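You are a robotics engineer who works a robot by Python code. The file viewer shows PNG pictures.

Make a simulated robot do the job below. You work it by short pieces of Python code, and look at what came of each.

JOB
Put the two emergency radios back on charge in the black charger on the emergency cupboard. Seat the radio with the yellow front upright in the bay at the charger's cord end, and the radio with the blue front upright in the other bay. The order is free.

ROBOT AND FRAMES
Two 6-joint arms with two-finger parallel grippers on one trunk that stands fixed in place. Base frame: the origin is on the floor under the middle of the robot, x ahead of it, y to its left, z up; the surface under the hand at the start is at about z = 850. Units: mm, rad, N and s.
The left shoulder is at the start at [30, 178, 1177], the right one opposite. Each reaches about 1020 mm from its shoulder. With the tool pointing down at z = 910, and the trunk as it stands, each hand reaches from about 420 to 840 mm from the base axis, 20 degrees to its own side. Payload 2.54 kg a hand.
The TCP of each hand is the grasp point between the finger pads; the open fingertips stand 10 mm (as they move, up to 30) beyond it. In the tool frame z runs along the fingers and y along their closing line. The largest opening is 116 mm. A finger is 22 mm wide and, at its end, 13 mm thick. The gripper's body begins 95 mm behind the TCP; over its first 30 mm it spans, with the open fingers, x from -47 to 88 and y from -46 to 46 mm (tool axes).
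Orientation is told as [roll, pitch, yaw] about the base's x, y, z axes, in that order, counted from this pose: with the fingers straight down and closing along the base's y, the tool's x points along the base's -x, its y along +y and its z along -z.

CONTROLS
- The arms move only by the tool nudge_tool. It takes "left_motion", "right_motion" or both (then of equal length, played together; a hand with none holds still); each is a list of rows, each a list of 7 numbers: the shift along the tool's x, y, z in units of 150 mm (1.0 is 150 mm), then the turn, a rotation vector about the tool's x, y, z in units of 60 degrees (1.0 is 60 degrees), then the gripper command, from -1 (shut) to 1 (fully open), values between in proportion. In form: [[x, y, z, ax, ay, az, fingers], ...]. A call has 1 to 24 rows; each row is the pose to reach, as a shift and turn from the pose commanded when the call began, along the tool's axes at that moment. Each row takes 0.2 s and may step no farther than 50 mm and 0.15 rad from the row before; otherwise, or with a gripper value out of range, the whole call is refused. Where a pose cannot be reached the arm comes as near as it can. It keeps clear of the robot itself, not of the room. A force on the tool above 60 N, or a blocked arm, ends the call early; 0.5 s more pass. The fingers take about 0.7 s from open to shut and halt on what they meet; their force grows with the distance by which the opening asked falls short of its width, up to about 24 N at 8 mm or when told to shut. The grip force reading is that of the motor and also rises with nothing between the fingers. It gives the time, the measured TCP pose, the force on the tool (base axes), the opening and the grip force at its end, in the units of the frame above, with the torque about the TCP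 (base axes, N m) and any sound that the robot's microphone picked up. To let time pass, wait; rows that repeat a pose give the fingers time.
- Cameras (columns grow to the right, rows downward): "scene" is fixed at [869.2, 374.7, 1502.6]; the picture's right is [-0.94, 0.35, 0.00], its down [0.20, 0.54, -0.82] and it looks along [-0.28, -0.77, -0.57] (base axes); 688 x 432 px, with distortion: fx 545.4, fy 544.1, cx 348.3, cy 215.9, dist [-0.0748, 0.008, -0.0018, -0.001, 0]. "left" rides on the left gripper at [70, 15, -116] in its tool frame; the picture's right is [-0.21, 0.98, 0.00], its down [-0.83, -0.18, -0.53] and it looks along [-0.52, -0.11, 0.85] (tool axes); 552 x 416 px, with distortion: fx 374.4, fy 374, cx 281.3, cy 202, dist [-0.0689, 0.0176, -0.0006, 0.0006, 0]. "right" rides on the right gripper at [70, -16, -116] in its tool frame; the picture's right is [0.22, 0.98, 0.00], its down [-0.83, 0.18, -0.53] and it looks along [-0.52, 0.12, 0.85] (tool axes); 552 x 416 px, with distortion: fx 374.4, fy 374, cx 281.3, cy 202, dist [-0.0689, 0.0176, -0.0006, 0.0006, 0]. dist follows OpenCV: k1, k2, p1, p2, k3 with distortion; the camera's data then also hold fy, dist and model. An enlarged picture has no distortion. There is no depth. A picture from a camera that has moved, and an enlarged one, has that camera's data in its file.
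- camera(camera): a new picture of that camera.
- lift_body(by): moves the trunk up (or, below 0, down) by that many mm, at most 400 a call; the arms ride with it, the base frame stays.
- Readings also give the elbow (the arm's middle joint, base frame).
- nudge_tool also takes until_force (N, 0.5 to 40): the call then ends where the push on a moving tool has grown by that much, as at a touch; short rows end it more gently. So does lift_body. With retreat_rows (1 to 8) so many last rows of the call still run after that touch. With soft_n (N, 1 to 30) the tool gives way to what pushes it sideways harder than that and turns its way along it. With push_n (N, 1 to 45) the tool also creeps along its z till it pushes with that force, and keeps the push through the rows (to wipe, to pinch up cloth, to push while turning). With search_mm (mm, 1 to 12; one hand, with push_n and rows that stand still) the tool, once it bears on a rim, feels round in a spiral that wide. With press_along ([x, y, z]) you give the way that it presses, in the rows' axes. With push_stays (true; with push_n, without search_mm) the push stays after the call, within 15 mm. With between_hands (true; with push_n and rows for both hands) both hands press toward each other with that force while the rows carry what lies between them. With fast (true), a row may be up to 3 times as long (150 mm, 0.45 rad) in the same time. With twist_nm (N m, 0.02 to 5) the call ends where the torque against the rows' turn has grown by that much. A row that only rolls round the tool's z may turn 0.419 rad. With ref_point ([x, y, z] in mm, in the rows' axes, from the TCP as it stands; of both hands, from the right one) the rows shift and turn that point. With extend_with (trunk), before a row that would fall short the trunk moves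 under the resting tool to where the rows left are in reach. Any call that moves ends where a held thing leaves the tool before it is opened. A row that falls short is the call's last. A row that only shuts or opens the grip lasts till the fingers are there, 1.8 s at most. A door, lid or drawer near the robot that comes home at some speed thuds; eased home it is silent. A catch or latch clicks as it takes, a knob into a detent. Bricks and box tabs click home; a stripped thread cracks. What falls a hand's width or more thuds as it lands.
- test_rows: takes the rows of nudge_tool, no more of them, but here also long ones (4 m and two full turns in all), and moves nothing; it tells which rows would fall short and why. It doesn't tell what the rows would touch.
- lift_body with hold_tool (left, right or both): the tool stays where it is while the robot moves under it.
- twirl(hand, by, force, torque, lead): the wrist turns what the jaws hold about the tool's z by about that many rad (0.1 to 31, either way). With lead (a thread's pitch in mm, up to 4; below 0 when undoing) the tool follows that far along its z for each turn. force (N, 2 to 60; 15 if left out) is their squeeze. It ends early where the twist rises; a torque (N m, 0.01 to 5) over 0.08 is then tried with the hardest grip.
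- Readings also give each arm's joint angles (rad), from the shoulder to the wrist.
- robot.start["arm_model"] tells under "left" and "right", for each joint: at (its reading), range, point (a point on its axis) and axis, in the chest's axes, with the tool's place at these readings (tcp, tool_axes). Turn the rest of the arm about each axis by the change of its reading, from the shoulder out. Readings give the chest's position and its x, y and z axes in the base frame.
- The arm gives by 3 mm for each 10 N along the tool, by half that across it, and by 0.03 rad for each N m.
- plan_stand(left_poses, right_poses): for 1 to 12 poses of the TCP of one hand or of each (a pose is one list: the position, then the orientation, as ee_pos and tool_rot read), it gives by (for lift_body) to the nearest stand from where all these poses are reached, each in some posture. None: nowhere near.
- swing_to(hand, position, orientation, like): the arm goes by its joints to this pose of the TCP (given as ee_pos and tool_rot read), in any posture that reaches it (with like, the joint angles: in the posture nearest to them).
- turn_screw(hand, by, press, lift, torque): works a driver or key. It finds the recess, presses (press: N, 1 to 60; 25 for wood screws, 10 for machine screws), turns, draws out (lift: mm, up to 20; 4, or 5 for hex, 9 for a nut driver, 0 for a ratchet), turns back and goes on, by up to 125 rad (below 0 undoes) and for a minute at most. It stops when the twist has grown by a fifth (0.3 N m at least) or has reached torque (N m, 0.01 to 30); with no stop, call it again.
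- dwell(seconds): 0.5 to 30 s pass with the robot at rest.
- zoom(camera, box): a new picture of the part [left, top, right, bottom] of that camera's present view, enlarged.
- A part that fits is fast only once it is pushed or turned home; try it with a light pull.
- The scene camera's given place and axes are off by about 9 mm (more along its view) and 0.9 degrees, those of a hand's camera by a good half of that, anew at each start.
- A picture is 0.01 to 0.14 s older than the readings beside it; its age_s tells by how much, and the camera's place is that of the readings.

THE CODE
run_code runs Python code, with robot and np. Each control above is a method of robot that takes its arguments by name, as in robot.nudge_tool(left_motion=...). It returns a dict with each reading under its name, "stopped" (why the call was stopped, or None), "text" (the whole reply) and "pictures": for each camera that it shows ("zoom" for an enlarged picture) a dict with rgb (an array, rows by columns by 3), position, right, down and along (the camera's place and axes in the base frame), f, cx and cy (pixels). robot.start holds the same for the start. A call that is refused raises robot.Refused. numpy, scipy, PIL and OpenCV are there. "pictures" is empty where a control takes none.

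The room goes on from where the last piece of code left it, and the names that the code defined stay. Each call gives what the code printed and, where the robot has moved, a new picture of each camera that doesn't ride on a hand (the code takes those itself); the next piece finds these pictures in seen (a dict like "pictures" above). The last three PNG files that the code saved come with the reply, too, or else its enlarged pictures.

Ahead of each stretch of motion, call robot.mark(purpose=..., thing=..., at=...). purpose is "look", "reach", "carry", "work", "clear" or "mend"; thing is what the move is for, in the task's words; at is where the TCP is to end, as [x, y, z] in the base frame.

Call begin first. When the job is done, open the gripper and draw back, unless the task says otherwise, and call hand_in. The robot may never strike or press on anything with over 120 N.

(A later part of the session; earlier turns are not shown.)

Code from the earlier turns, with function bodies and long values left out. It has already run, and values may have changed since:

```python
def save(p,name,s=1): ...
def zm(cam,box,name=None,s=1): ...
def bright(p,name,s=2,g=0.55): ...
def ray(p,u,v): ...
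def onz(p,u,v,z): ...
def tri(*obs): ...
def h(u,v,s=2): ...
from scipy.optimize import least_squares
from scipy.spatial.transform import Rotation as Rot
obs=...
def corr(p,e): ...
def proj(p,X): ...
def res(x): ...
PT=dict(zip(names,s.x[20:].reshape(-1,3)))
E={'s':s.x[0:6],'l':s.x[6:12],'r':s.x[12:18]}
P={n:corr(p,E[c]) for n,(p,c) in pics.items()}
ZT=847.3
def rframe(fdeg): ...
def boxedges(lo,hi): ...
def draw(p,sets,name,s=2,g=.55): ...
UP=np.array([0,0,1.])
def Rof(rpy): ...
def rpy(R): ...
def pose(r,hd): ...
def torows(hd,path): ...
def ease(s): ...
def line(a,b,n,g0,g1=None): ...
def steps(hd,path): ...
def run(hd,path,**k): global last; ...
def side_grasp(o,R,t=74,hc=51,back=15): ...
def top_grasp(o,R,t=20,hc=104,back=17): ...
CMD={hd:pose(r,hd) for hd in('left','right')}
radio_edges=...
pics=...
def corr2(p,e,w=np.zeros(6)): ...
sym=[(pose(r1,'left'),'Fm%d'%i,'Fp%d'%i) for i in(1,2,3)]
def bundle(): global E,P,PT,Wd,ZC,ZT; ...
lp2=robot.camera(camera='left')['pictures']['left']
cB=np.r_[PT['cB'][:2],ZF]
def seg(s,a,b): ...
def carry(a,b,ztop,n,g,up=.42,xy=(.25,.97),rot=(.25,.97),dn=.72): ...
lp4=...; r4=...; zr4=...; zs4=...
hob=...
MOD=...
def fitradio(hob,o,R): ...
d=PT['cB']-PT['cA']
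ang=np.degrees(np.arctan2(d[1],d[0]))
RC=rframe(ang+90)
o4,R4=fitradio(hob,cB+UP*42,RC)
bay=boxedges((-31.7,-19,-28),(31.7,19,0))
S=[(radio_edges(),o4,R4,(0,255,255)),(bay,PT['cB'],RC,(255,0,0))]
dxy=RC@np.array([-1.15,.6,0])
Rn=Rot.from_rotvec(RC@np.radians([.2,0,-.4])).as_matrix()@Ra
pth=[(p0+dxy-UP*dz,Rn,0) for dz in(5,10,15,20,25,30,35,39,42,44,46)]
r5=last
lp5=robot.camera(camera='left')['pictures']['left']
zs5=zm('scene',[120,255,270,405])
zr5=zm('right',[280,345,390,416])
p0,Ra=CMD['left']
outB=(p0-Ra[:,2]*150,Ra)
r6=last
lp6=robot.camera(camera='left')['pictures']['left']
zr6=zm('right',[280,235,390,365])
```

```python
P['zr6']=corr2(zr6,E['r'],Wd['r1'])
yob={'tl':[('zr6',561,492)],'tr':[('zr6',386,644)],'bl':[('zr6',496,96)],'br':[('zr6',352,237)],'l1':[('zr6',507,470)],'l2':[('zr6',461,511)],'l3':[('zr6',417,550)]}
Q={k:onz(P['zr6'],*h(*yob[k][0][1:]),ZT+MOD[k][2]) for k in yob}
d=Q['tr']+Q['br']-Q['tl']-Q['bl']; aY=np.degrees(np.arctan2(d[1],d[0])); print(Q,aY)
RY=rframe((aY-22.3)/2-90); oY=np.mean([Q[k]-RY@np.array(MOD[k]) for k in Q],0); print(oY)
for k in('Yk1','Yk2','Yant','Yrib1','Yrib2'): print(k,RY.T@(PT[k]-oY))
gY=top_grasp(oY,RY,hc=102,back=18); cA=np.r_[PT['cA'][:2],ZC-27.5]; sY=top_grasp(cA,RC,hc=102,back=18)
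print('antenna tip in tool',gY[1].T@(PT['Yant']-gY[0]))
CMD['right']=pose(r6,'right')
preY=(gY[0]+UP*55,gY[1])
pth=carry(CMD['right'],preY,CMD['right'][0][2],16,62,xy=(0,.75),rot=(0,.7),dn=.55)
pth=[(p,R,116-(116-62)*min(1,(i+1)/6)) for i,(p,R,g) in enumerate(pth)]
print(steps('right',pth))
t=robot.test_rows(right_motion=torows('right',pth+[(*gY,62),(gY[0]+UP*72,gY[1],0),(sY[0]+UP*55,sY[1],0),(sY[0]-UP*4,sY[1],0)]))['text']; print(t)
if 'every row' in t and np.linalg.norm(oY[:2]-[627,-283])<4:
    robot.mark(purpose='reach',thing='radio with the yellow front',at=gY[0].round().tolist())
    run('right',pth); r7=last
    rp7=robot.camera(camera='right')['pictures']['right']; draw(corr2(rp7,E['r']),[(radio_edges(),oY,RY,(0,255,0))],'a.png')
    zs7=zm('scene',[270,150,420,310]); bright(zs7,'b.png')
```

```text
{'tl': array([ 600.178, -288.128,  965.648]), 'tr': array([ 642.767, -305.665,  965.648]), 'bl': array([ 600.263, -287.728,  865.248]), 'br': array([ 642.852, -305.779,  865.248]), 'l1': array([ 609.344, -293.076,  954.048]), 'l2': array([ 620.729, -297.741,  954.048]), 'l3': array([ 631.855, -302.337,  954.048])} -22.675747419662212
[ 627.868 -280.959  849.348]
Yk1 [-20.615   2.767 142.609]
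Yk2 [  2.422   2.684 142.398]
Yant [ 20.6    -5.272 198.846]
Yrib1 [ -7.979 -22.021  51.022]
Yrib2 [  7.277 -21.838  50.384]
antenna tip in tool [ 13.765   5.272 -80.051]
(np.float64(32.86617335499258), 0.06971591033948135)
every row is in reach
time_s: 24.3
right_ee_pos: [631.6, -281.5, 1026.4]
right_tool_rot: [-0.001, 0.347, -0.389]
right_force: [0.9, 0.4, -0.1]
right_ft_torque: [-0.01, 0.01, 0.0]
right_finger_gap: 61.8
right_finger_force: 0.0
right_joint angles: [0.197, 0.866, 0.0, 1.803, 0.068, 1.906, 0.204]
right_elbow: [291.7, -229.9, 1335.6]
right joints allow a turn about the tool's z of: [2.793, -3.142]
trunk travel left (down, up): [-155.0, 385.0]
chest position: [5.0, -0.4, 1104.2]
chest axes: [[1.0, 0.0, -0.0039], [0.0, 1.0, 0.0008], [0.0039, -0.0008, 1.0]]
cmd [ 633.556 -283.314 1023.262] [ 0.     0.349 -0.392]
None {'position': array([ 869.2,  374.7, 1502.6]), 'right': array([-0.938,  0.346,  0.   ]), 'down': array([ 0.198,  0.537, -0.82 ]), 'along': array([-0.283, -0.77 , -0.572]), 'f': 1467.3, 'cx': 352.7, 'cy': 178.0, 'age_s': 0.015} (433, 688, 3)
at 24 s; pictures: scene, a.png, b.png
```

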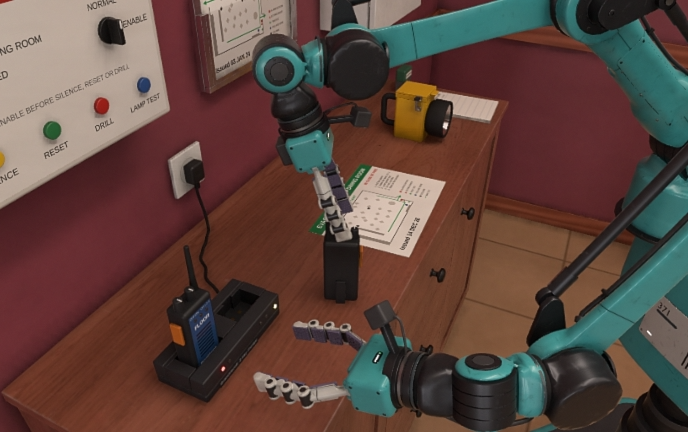

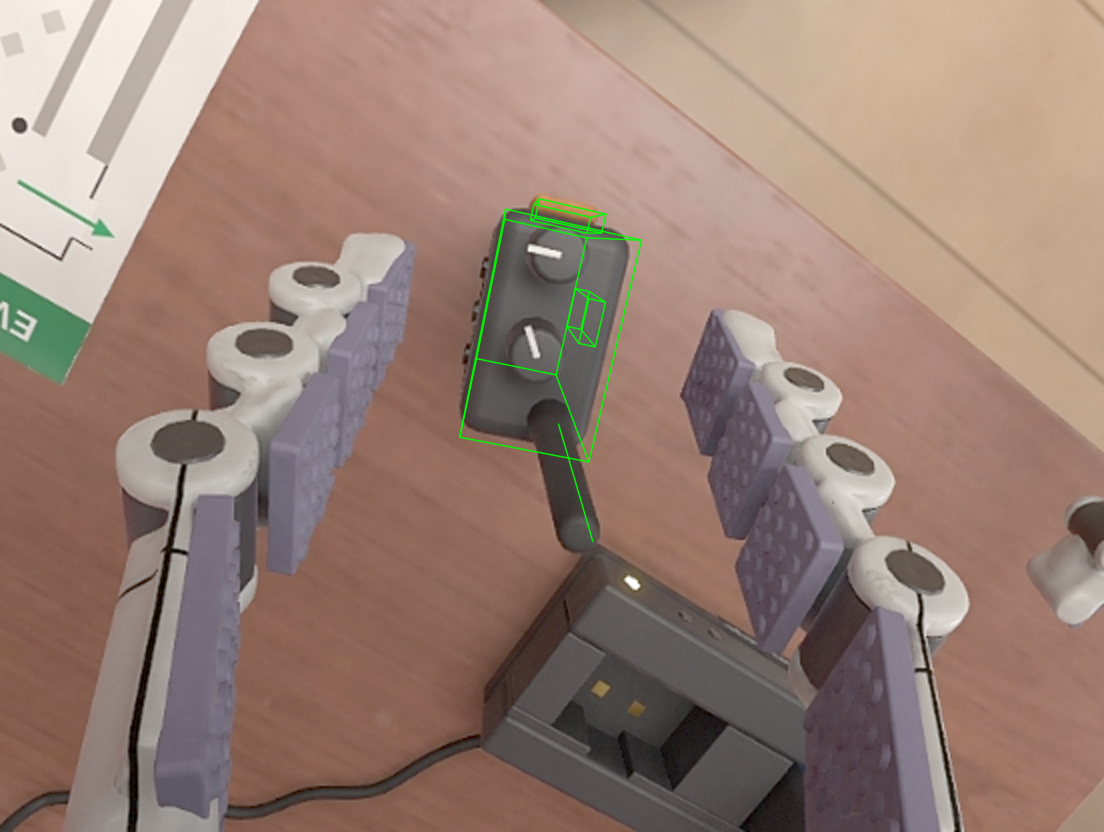

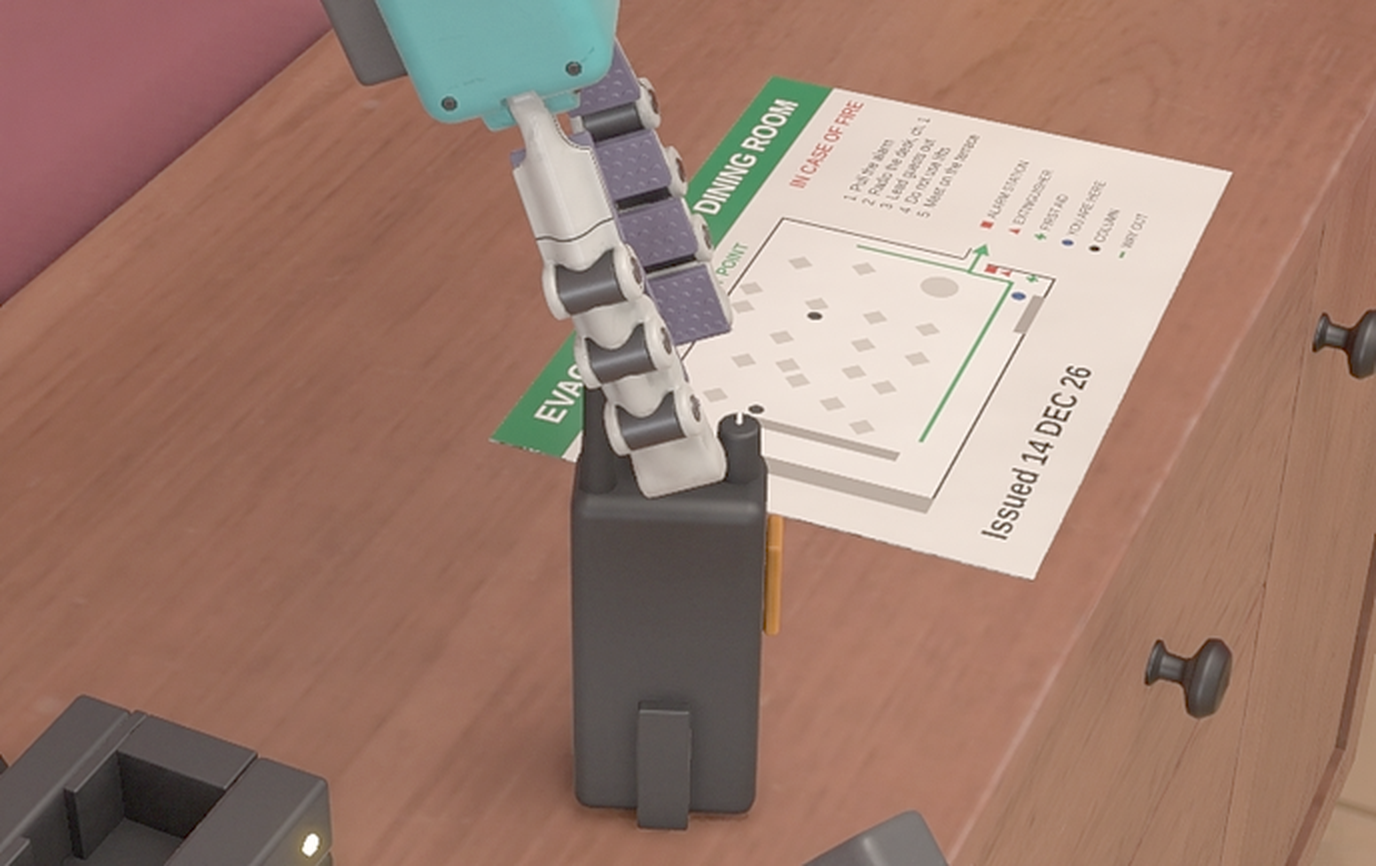

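```python
pics.update({'rp7':(rp7,'r7'),'zs7':(zs7,'s'),'lp6':(lp6,'l6'),'zr6':(zr6,'r1')})
for k,o in {'Yk1':[('rp7',556,253)],'Yk2':[('rp7',535,353)],'Yant':[('rp7',578,531)],'led':[('rp7',632,582),('lp6',955,234)],'contA':[('rp7',636,708)],'contA2':[('rp7',601,689)],'A_bc':[('rp7',552,725),('lp6',883,113)],'A_fc':[('rp7',605,654),('lp6',921,161)],'A_ff':[('rp7',726,725),('lp6',747,199)],'A_bf':[('rp7',673,790),('lp6',726,147)],'B_fc':[('rp7',793,764),('lp6',646,220)],'T_p2':[('rp7',64,384)],'T_d1':[('rp7',19,125)],'ledb1':[('lp6',555,314)],'ledb2':[('lp6',599,305)],'leda1':[('lp6',834,256)],'leda2':[('lp6',880,246)]}.items(): obs[k]+=o
obs['Rp1']=[('rp7',804,379),('zs7',695,409)];obs['Rp2']=[('rp7',850,459),('zs7',667,343)];obs['Rp3']=[('rp7',915,573),('zs7',637,271)]
obs['Rm1']=[('rp7',316,277),('zs7',707,235)];obs['Rm2']=[('rp7',264,343),('zs7',682,169)];obs['Rm3']=[('rp7',188,441),('zs7',654,101)]
sym+=[(pose(r7,'right'),'Rm%d'%i,'Rp%d'%i) for i in(1,2,3)]
bundle()
p7,R7=pose(r7,'right')
for k in obs:
    if k[0]=='R': print(k,R7.T@(PT[k]-p7))
MOD.update({'k1':(-20.6,2.6,142.5),'k2':(2.4,2.6,142.5),'ant':(20.6,-5.3,198.8)})
oY2=np.mean([PT['Y'+k]-RY@np.array(MOD[k]) for k in('k1','k2','ant')],0); print(oY2,oY2-oY, RY.T@(p7-oY2))
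d=PT['Yk2']-PT['Yk1'];print(np.degrees(np.arctan2(d[1],d[0])))
draw(P['rp7'],[(radio_edges(),oY2,RY,(0,255,0))],'a.png')
```

```text
60.03333445499008
473
{'s': array([ 3.641, -4.152,  6.169, -0.004,  0.008, -0.013]), 'l': array([ 3.111,  0.513, -0.851, -0.001,  0.005,  0.003]), 'r': array([ 1.282,  1.008,  0.542,  0.001,  0.01 , -0.012])}
{'l0': array([ 0.128,  0.408, -0.234,  0.   ,  0.   ,  0.002]), 'l1': array([-0.221, -0.041, -0.05 ,  0.   , -0.003, -0.001]), 'l2': array([ 0.284, -0.12 ,  0.626,  0.001,  0.001, -0.   ]), 'l4': array([-0.419, -0.117, -0.841,  0.001,  0.   , -0.001]), 'l6': array([ 0.213,  0.728,  0.337, -0.   , -0.001,  0.001]), 'r0': array([ 0.683,  0.113, -0.231,  0.001, -0.001,  0.001]), 'r1': array([-0.4  , -0.372,  0.3  , -0.001,  0.001, -0.001]), 'r7': array([ 0.015,  0.377, -0.017,  0.001, -0.   ,  0.001]), 's': array([0., 0., 0., 0., 0., 0.])}
850.4785092567957
895.0691891792649
A [ 804.022 -266.852  895.07 ] 62.866321040417326 44.98685844912624 37.899097934147626 134.70421238222647
B [ 874.79  -196.027  895.074] 63.06007837139038 45.00217784000429 37.877805574909154 134.9138728059209
Rp1 [13.53  43.19   0.532]
Rp2 [ 13.425  43.934 -23.184]
Rp3 [ 13.539  44.404 -47.557]
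Rm1 [ 13.587 -43.514   0.401]
Rm2 [ 13.549 -44.179 -23.31 ]
Rm3 [ 13.685 -44.69  -47.444]
[ 627.716 -279.554  849.745] [-0.152  1.405  0.397] [  4.333   0.312 176.655]
-22.151298397451196
at 24 s; pictures: a.png
```

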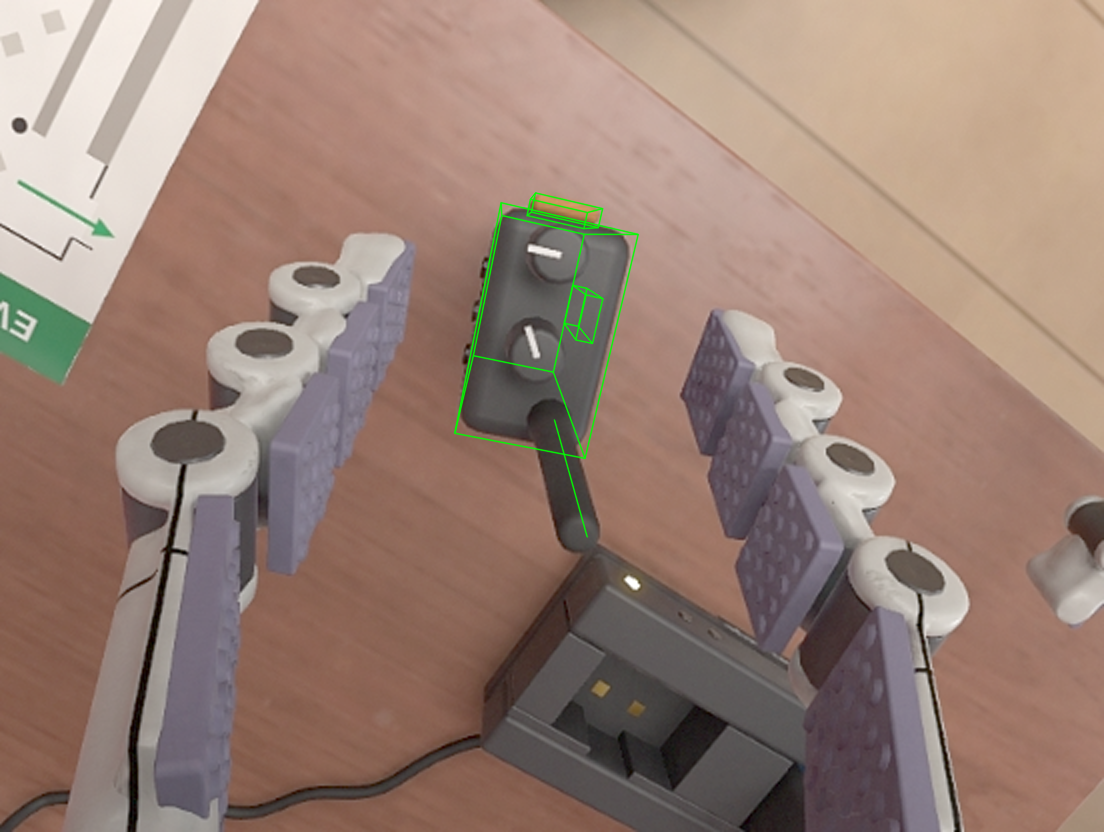

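```python
RY=rframe(-112.3); oY=oY2
def topg(o,R): return top_grasp(o+R[:,0]*5,R,hc=103,back=18)
gY=topg(oY,RY); print('antenna tip in tool',gY[1].T@(PT['Yant']-gY[0]))
CMD['right']=(p7,R7)
run('right',line(CMD['right'],gY,6,62,54))
err=gY[1].T@(pose(last,'right')[0]-gY[0]); print('err',err)
if abs(err[1])<2 and np.linalg.norm(err)<4 and np.linalg.norm(last['right_force'])<2.5:
    run('right',[(*gY,42),(*gY,32),(*gY,20),(*gY,0)])
r8=last
rp8=robot.camera(camera='right')['pictures']['right']; bright(rp8,'a.png')
zs8=zm('scene',[270,150,420,310]); bright(zs8,'b.png')
```

```text
antenna tip in tool [ 18.161   5.559 -77.185]
time_s: 26.0
right_ee_pos: [637.8, -283.4, 969.7]
right_tool_rot: [-0.001, 0.352, -0.389]
right_force: [0.0, -0.9, 0.7]
right_ft_torque: [0.01, 0.01, 0.01]
right_finger_gap: 55.6
right_finger_force: 0.0
right_joint angles: [0.197, 0.948, 0.0, 1.909, 0.07, 1.909, 0.204]
right_elbow: [311.2, -233.6, 1311.5]
right joints allow a turn about the tool's z of: [2.793, -3.142]
trunk travel left (down, up): [-155.0, 385.0]
chest position: [5.2, -0.5, 1104.2]
chest axes: [[1.0, 0.0, -0.0041], [0.0, 1.0, 0.0008], [0.0041, -0.0008, 1.0]]
cmd [ 638.038 -283.787  969.66 ] [-0.     0.349 -0.389]
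err [0.359 0.268 0.088]
time_s: 27.5
right_ee_pos: [637.8, -283.5, 969.8]
right_tool_rot: [0.0, 0.35, -0.39]
right_force: [-0.4, -0.9, 0.2]
right_mean force: [0.09, -0.24, -0.13]
right_ft_torque: [-0.04, -0.03, -0.01]
right_finger_gap: 34.0
right_finger_force: 23.4
right_joint angles: [0.197, 0.949, 0.0, 1.908, 0.07, 1.911, 0.204]
right_elbow: [311.9, -231.9, 1315.6]
right joints allow a turn about the tool's z of: [2.793, -3.142]
trunk travel left (down, up): [-155.0, 385.0]
chest position: [5.1, -0.6, 1104.2]
chest axes: [[1.0, 0.0, -0.004], [0.0, 1.0, 0.0009], [0.004, -0.0009, 1.0]]
cmd [ 638.038 -283.787  969.66 ] [ 0.     0.349 -0.389]
None {'position': array([ 869.2,  374.7, 1502.6]), 'right': array([-0.938,  0.346,  0.   ]), 'down': array([ 0.198,  0.537, -0.82 ]), 'along': array([-0.283, -0.77 , -0.572]), 'f': 1467.3, 'cx': 352.7, 'cy': 178.0, 'age_s': 0.034} (433, 688, 3)
at 28 s; pictures: scene, a.png, b.png
```

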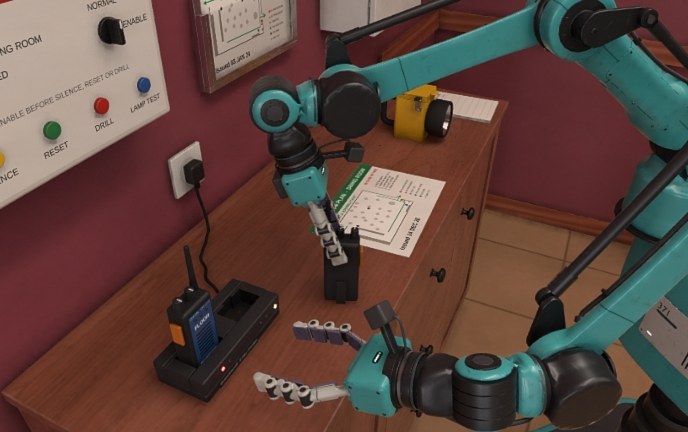

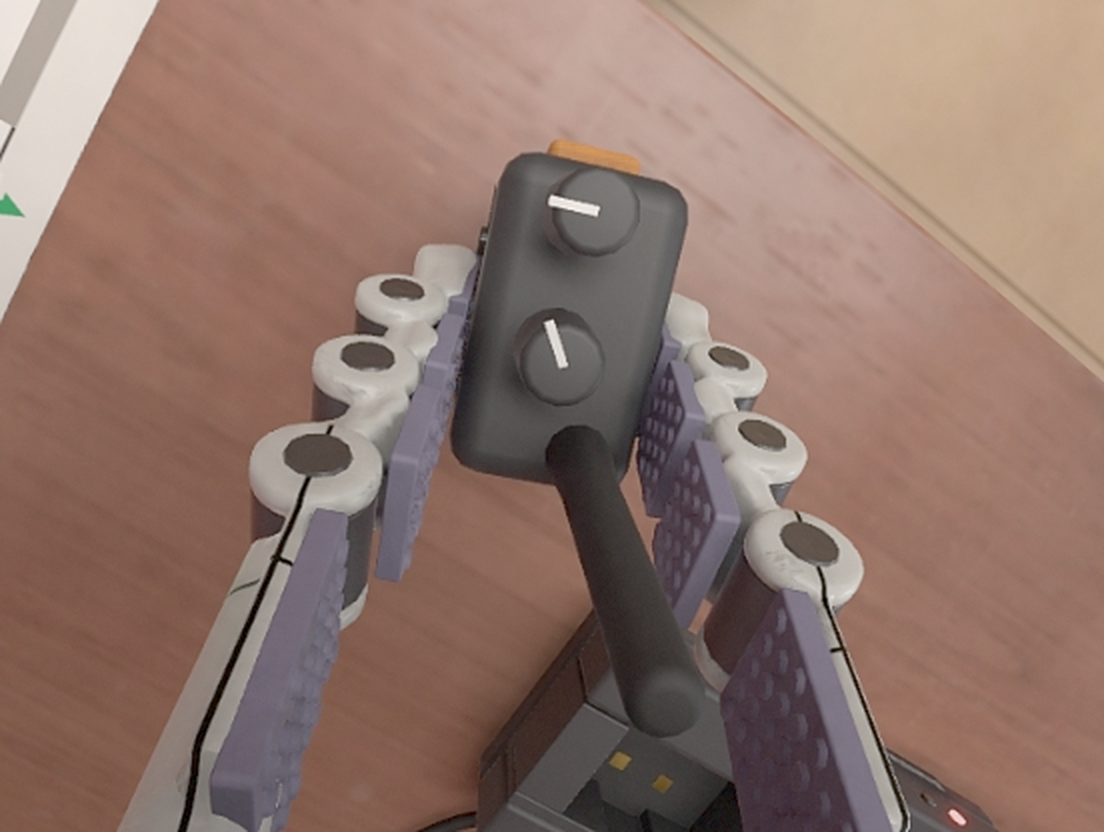

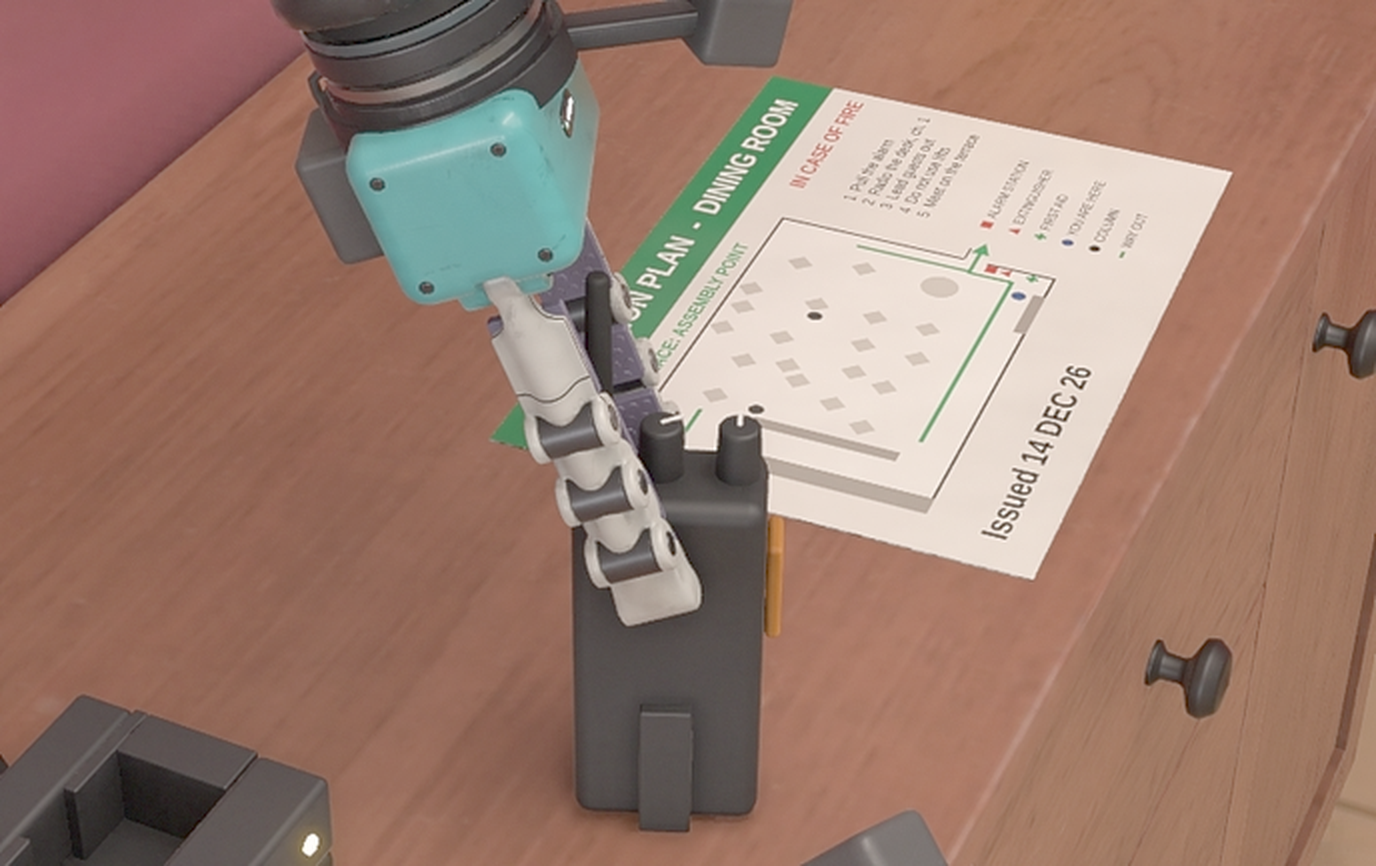

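```python
RC=rframe(135.0); cA=np.r_[PT['cA'][:2],ZC-27.5]; sY=topg(cA,RC); hY=(sY[0]+UP*41,sY[1])
pth=carry(gY,hY,gY[0][2]+70,23,0,up=.33,xy=(.15,.95),rot=(.08,.98),dn=.75); print(steps('right',pth))
t=robot.test_rows(right_motion=torows('right',pth+[(sY[0]-UP*5,sY[1],0)]))['text']; print(t)
if 'every row' in t:
    robot.mark(purpose='carry',thing='radio with the yellow front',at=sY[0].round().tolist())
    run('right',pth); r9=last
    rp9=robot.camera(camera='right')['pictures']['right']; bright(rp9,'a.png')
    zs9=zm('scene',[170,165,320,335]); bright(zs9,'b.png')
    zl9=zm('left',[325,0,505,140]); bright(zl9,'c.png')
```

```text
(np.float64(13.676681202865028), 0.1422964715631531)
every row is in reach
time_s: 32.5
right_ee_pos: [796.4, -275.0, 1027.4]
right_tool_rot: [-0.002, 0.347, -2.36]
right_force: [0.1, 0.2, -2.4]
right_ft_torque: [0.0, 0.02, -0.03]
right_finger_gap: 34.0
right_finger_force: 22.9
right_joint angles: [0.218, 0.988, 0.0, 1.691, 0.297, 1.386, 2.114]
right_elbow: [317.4, -241.9, 1302.4]
right joints allow a turn about the tool's z of: [0.873, -5.061]
trunk travel left (down, up): [-155.0, 385.0]
chest position: [5.0, -1.2, 1105.1]
chest axes: [[1.0, 0.0, -0.0045], [0.0, 1.0, 0.001], [0.0045, -0.001, 1.0]]
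cmd [ 796.133 -274.741 1028.484] [ 0.     0.349 -2.356]
None {'position': array([ 869.2,  374.7, 1502.6]), 'right': array([-0.938,  0.346,  0.   ]), 'down': array([ 0.198,  0.537, -0.82 ]), 'along': array([-0.283, -0.77 , -0.572]), 'f': 1371.4, 'cx': 606.1, 'cy': 128.9, 'age_s': 0.043} (433, 688, 3)
None {'position': array([ 688.6,  -30.8, 1057.5]), 'right': array([-0.74, -0.64, -0.21]), 'down': array([-0.384,  0.657, -0.649]), 'along': array([ 0.553, -0.4  , -0.731]), 'f': 1056.8, 'cx': -113.9, 'cy': 592.7, 'age_s': 0.03} (417, 552, 3)
at 33 s; pictures: scene, a.png, b.png, c.png
```

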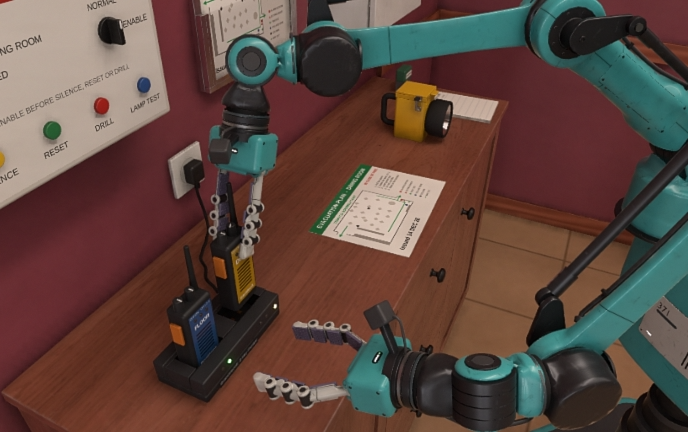

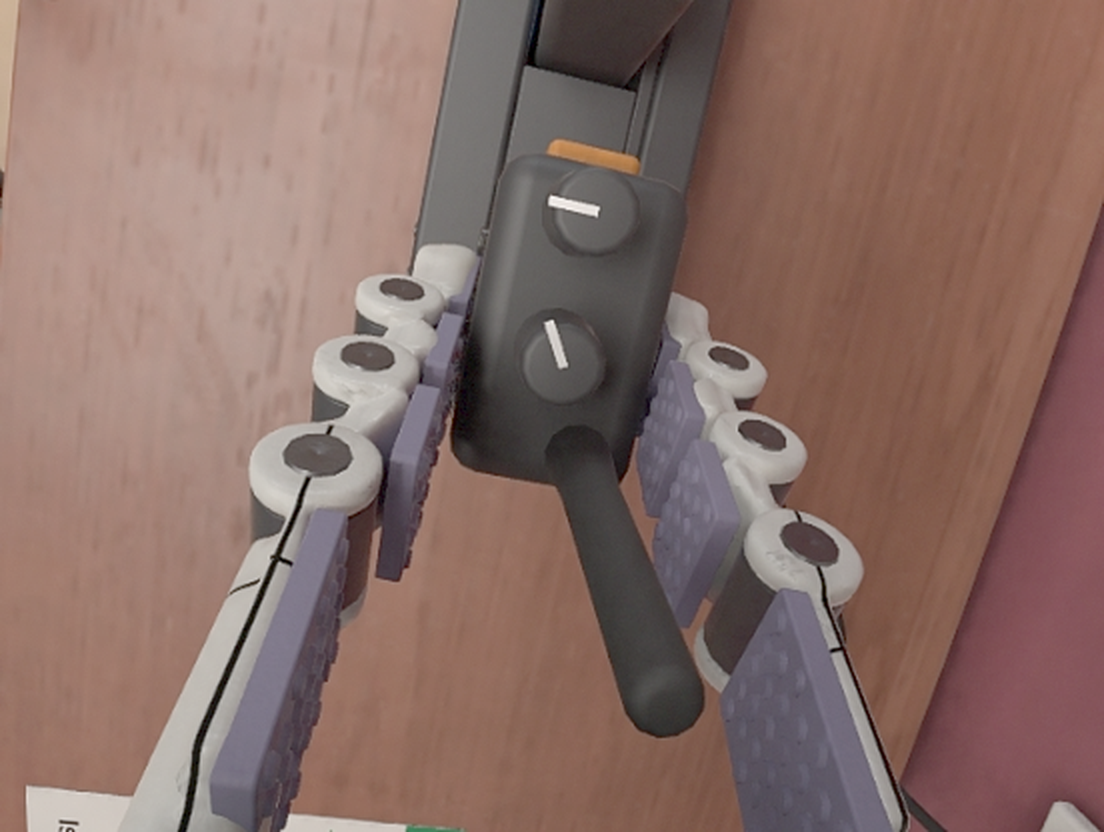

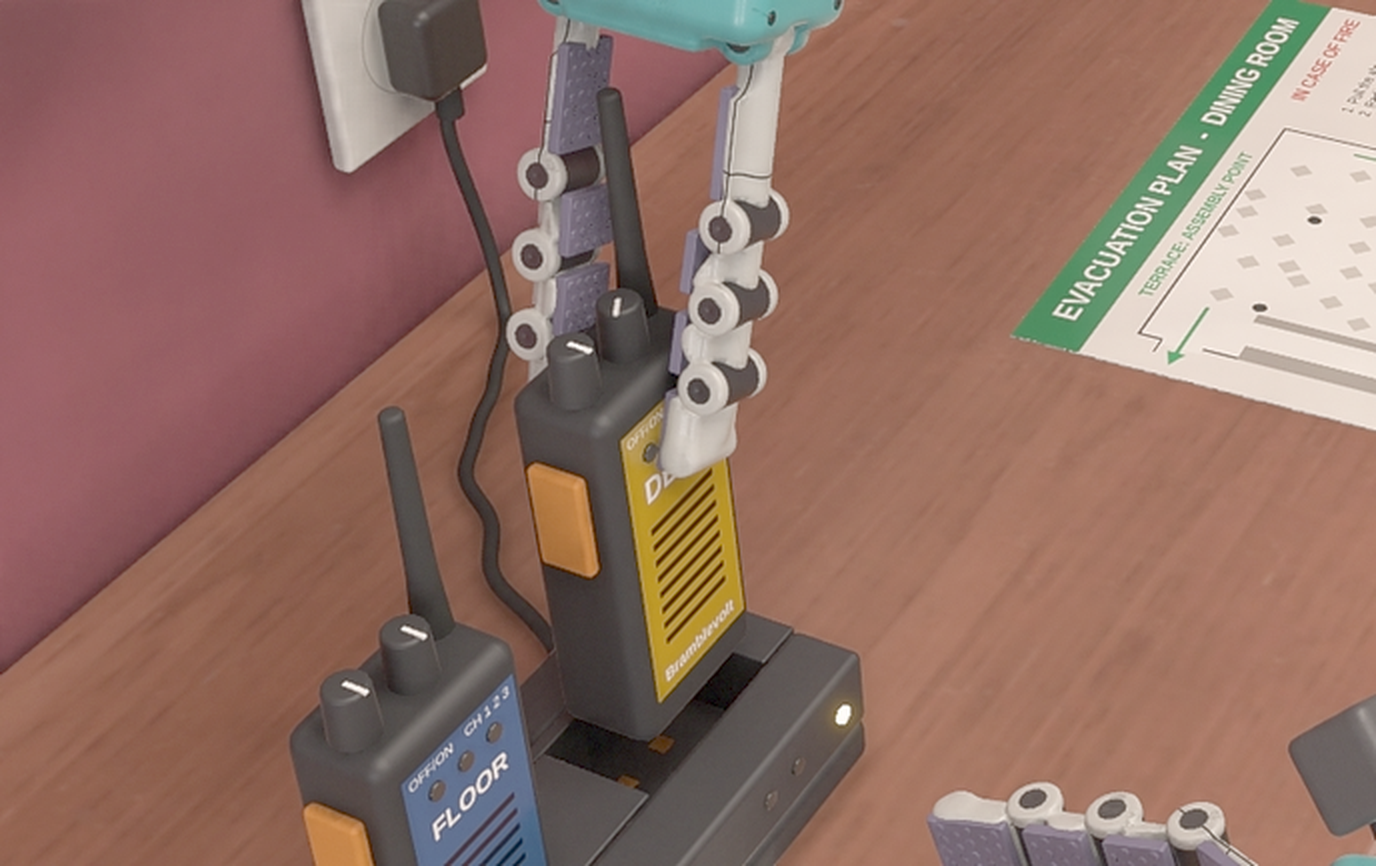

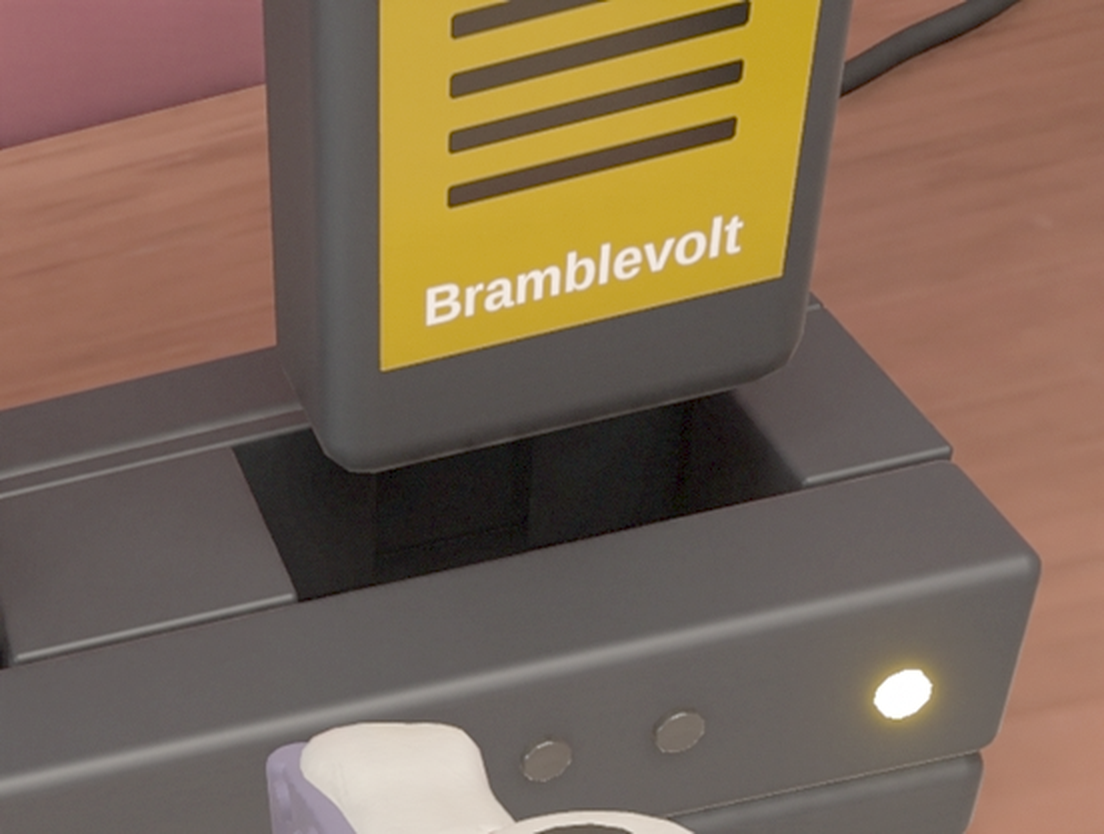

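```python
P['zs9']=corr2(zs9,E['s']);P['zl9']=corr2(zl9,E['l'],Wd['l6']);P['rp9']=corr2(rp9,E['r'])
for n,k,uv in[('zl9','A_ff',(296,597)),('zl9','A_bf',(231,448)),('zl9','A_fc',(806,482)),('zl9','led',(903,694)),('zl9','leda1',(548,762)),('rp9','B_fc',(527,66)),('rp9','B_bc',(636,92)),('zs9','A_ff',(647,793))]:
    print(n,k,(proj(P[n],PT[k])[0]+.5)*2-.5-uv)
yob={'tl':[('zs9',620,440)],'bl':[('zs9',659,705),('zl9',381,372)],'br':[('zs9',742,612),('zl9',782,275)],'l1':[('zs9',651,453)],'k1':[('zs9',571,347),('rp9',598,211)],'k2':[('zs9',619,303),('rp9',563,365)],'ant':[('zs9',609,93),('rp9',665,694)]}
o9,R9=fitradio(yob,cA+UP*41,RC)
print('radio in bay frame',RC.T@(o9-PT['cA']),np.degrees(Rot.from_matrix(RC.T@R9).as_rotvec()))
for k in('bl','br'): 
    X,e=tri(*[(P[n],*h(u,v)) for n,u,v in yob[k]]); print(k,RC.T@(X-PT['cA'])-MOD[k],e)
```

```text
zl9 A_ff [0.787 1.921]
zl9 A_bf [ 2.409 -0.382]
zl9 A_fc [-1.081  1.437]
zl9 led [0.391 2.371]
zl9 leda1 [-0.684 -0.732]
rp9 B_fc [-5.751  1.201]
rp9 B_bc [-4.958  1.845]
zs9 A_ff [2.127 2.073]
rms 2.116806202688714
radio in bay frame [ 2.604  0.466 11.217] [ 0.656 -0.713 -0.416]
bl [ 1.878  1.591 12.13 ] [0.1, 0.1]
br [ 1.545  1.378 12.13 ] [0.5, 0.5]
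at 33 s; pictures: none, as the robot has not moved
```

```python
p0,Ra=CMD['right']; dxy=RC@np.array([-1.8,-1.2,0]); Rn=Rot.from_rotvec(np.radians([0,0,.25])).as_matrix()@Ra
pth=[(p0+dxy-UP*dz,Rn,0) for dz in(4,9,14,19,24,29,34,38,41,43,45)]
run('right',pth,until_force=4); r10=last
print('went',RC.T@(pose(r10,'right')[0]-pose(r9,'right')[0]))
zs10=zm('scene',[150,200,320,400]); bright(zs10,'b.png')
lp10=robot.camera(camera='left')['pictures']['left']; bright(lp10,'c.png')
```

```text
time_s: 35.3
right_ee_pos: [798.9, -275.0, 986.1]
right_tool_rot: [-0.006, 0.347, -2.362]
right_force: [0.1, -0.6, -2.1]
right_ft_torque: [0.02, -0.04, 0.05]
right_finger_gap: 34.0
right_finger_force: 23.4
right_joint angles: [0.218, 1.03, 0.0, 1.777, 0.298, 1.386, 2.114]
right_elbow: [326.2, -244.0, 1291.2]
right joints allow a turn about the tool's z of: [0.873, -5.061]
trunk travel left (down, up): [-155.0, 385.0]
chest position: [4.9, -1.1, 1105.0]
chest axes: [[1.0, 0.0, -0.0044], [0.0, 1.0, 0.0009], [0.0044, -0.0009, 1.0]]
stopped in row 11 (right hand): the force on the tool changed by as much as was asked; the commanded pose now lies on the row's line, as far along as the tool got
cmd [ 798.255 -274.316  983.484] [ 0.     0.349 -2.352]
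went [ -1.768  -1.768 -41.3  ]
None {'position': array([ 869.2,  374.7, 1502.6]), 'right': array([-0.938,  0.346,  0.   ]), 'down': array([ 0.198,  0.537, -0.82 ]), 'along': array([-0.283, -0.77 , -0.572]), 'f': 1156.5, 'cx': 588.0, 'cy': 33.7, 'age_s': 0.034} (433, 688, 3)
at 35 s; pictures: scene, b.png, c.png
```

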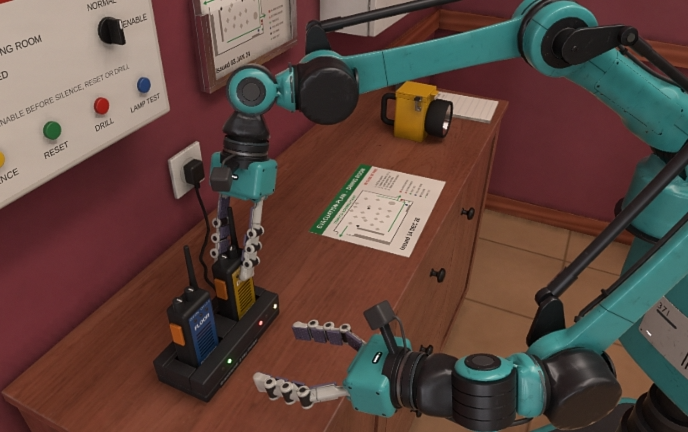

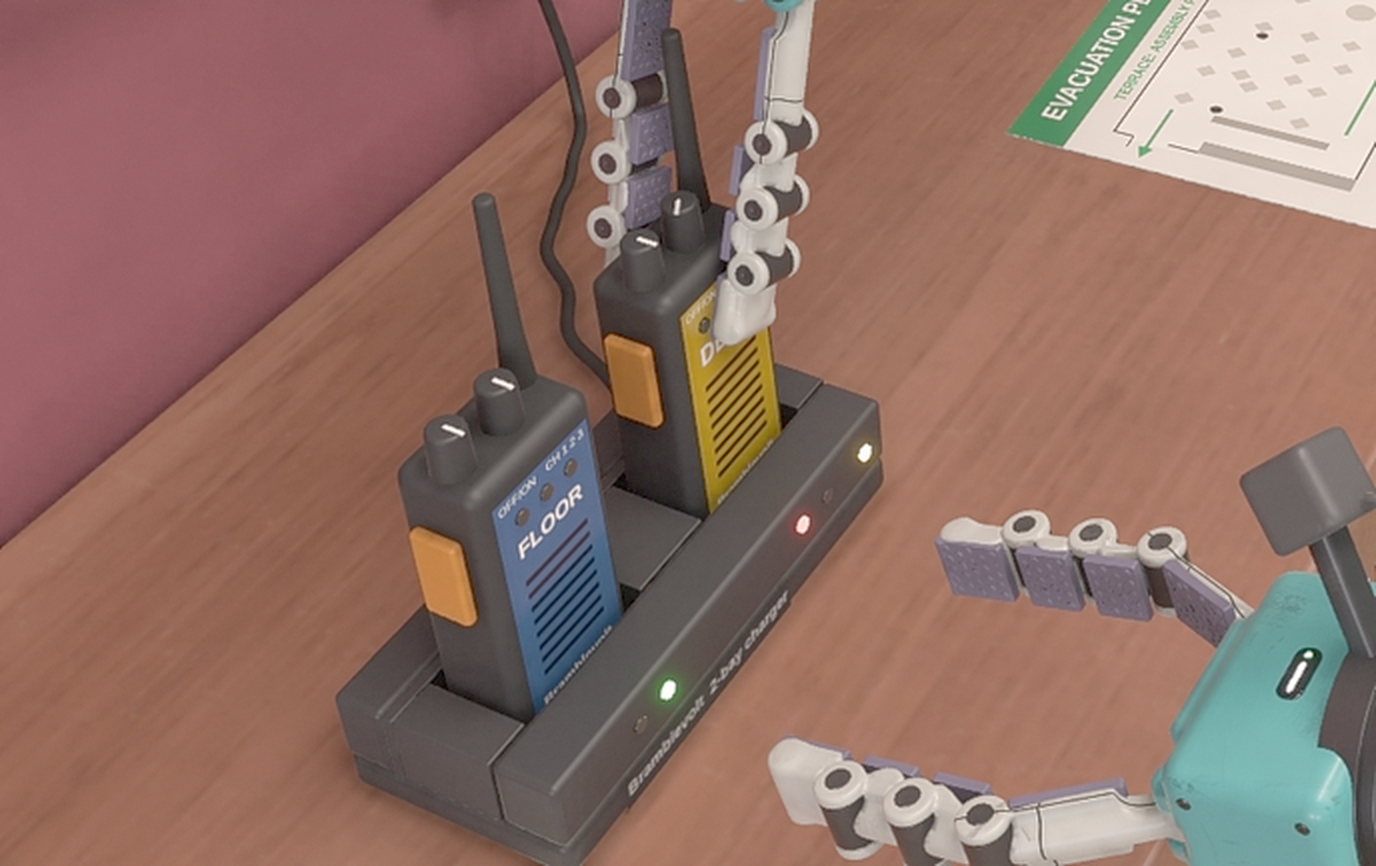

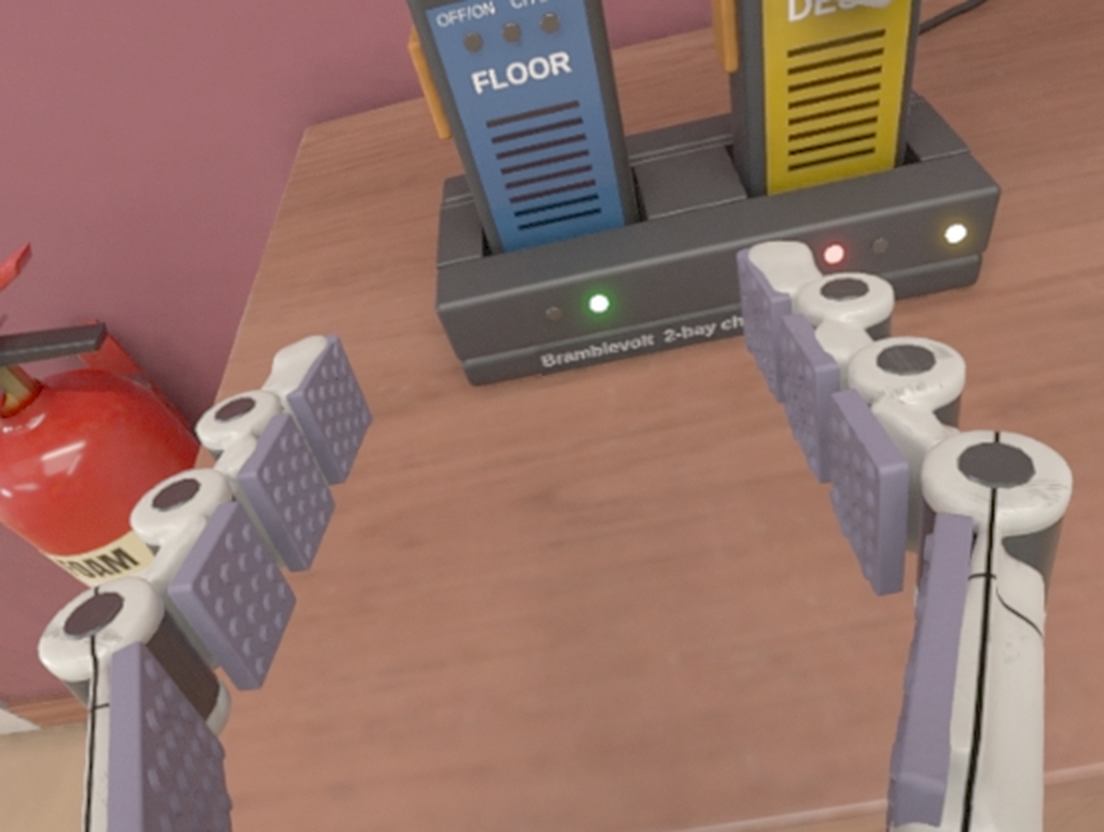

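```python
p0,Ra=CMD['right']; outY=(p0-Ra[:,2]*135+RC[:,0]*60,Ra)
pth=[(p0,Ra,48),(p0,Ra,70)]+line((p0,Ra),outY,9,70,100)
t=robot.test_rows(right_motion=torows('right',pth))['text']; print(t)
if 'every row' in t:
    robot.mark(purpose='clear',thing='radio with the yellow front',at=outY[0].round().tolist())
    run('right',pth)
zs11=zm('scene',[150,195,320,405]); bright(zs11,'b.png')
lp11=robot.camera(camera='left')['pictures']['left']; bright(lp11,'c.png')
```

```text
every row is in reach
time_s: 38.6
right_ee_pos: [725.0, -350.7, 1113.5]
right_tool_rot: [-0.002, 0.351, -2.35]
right_force: [0.3, -0.6, 0.2]
right_ft_torque: [-0.02, -0.01, 0.01]
right_finger_gap: 100.2
right_finger_force: 0.2
right_joint angles: [0.353, 0.77, 0.0, 1.609, 0.323, 1.426, 1.974]
right_elbow: [261.0, -260.5, 1360.2]
right joints allow a turn about the tool's z of: [0.873, -4.887]
trunk travel left (down, up): [-155.0, 385.0]
chest position: [3.7, -0.5, 1105.8]
chest axes: [[1.0, 0.0, -0.0038], [0.0, 1.0, 0.001], [0.0038, -0.001, 1.0]]
cmd [ 724.392 -350.277 1113.051] [-0.006  0.347 -2.362]
None {'position': array([ 869.2,  374.7, 1502.6]), 'right': array([-0.938,  0.346,  0.   ]), 'down': array([ 0.198,  0.537, -0.82 ]), 'along': array([-0.283, -0.77 , -0.572]), 'f': 1100.9, 'cx': 576.5, 'cy': 42.3, 'age_s': 0.04} (433, 688, 3)
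at 39 s; pictures: scene, b.png, c.png
```

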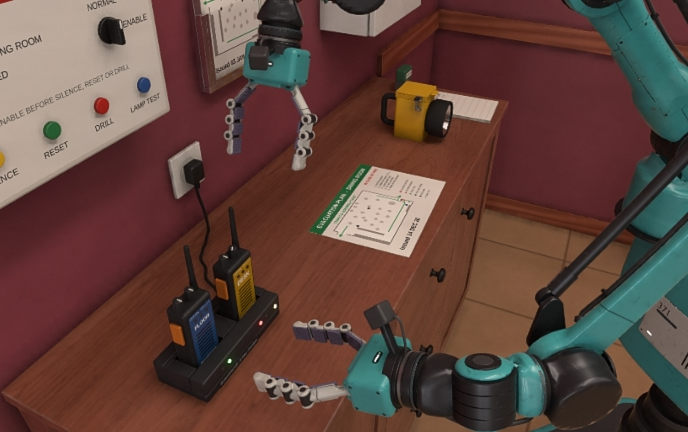

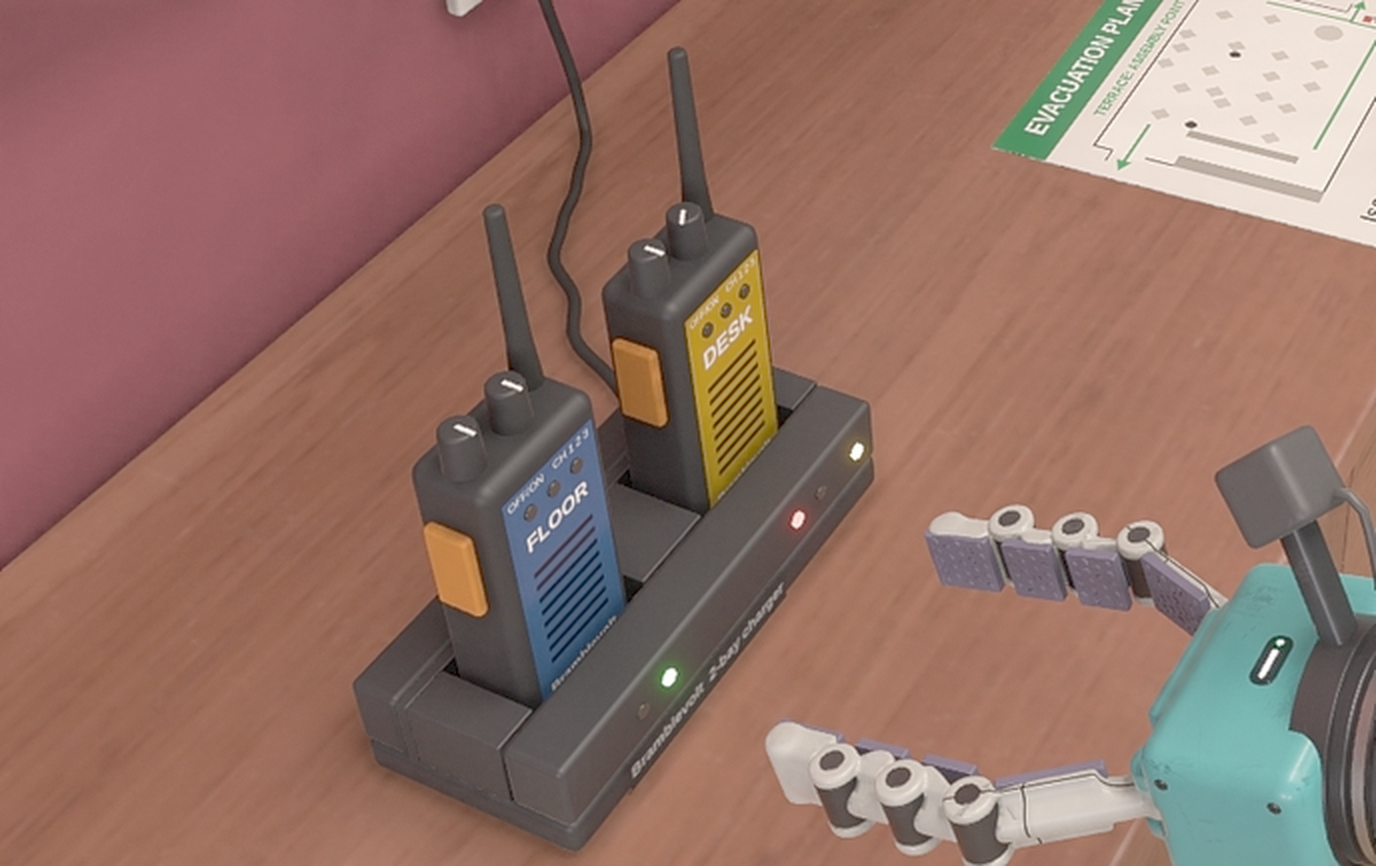

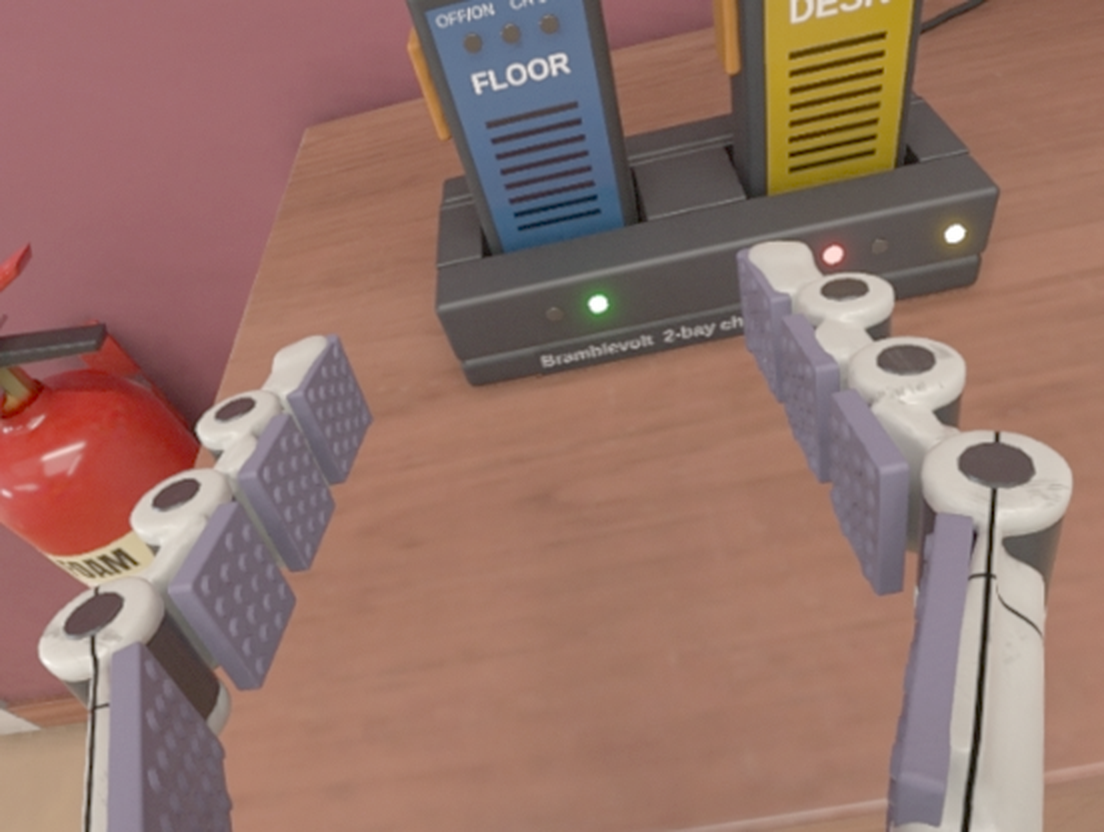

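Request:
hand_in()

```text
Handed in.
```

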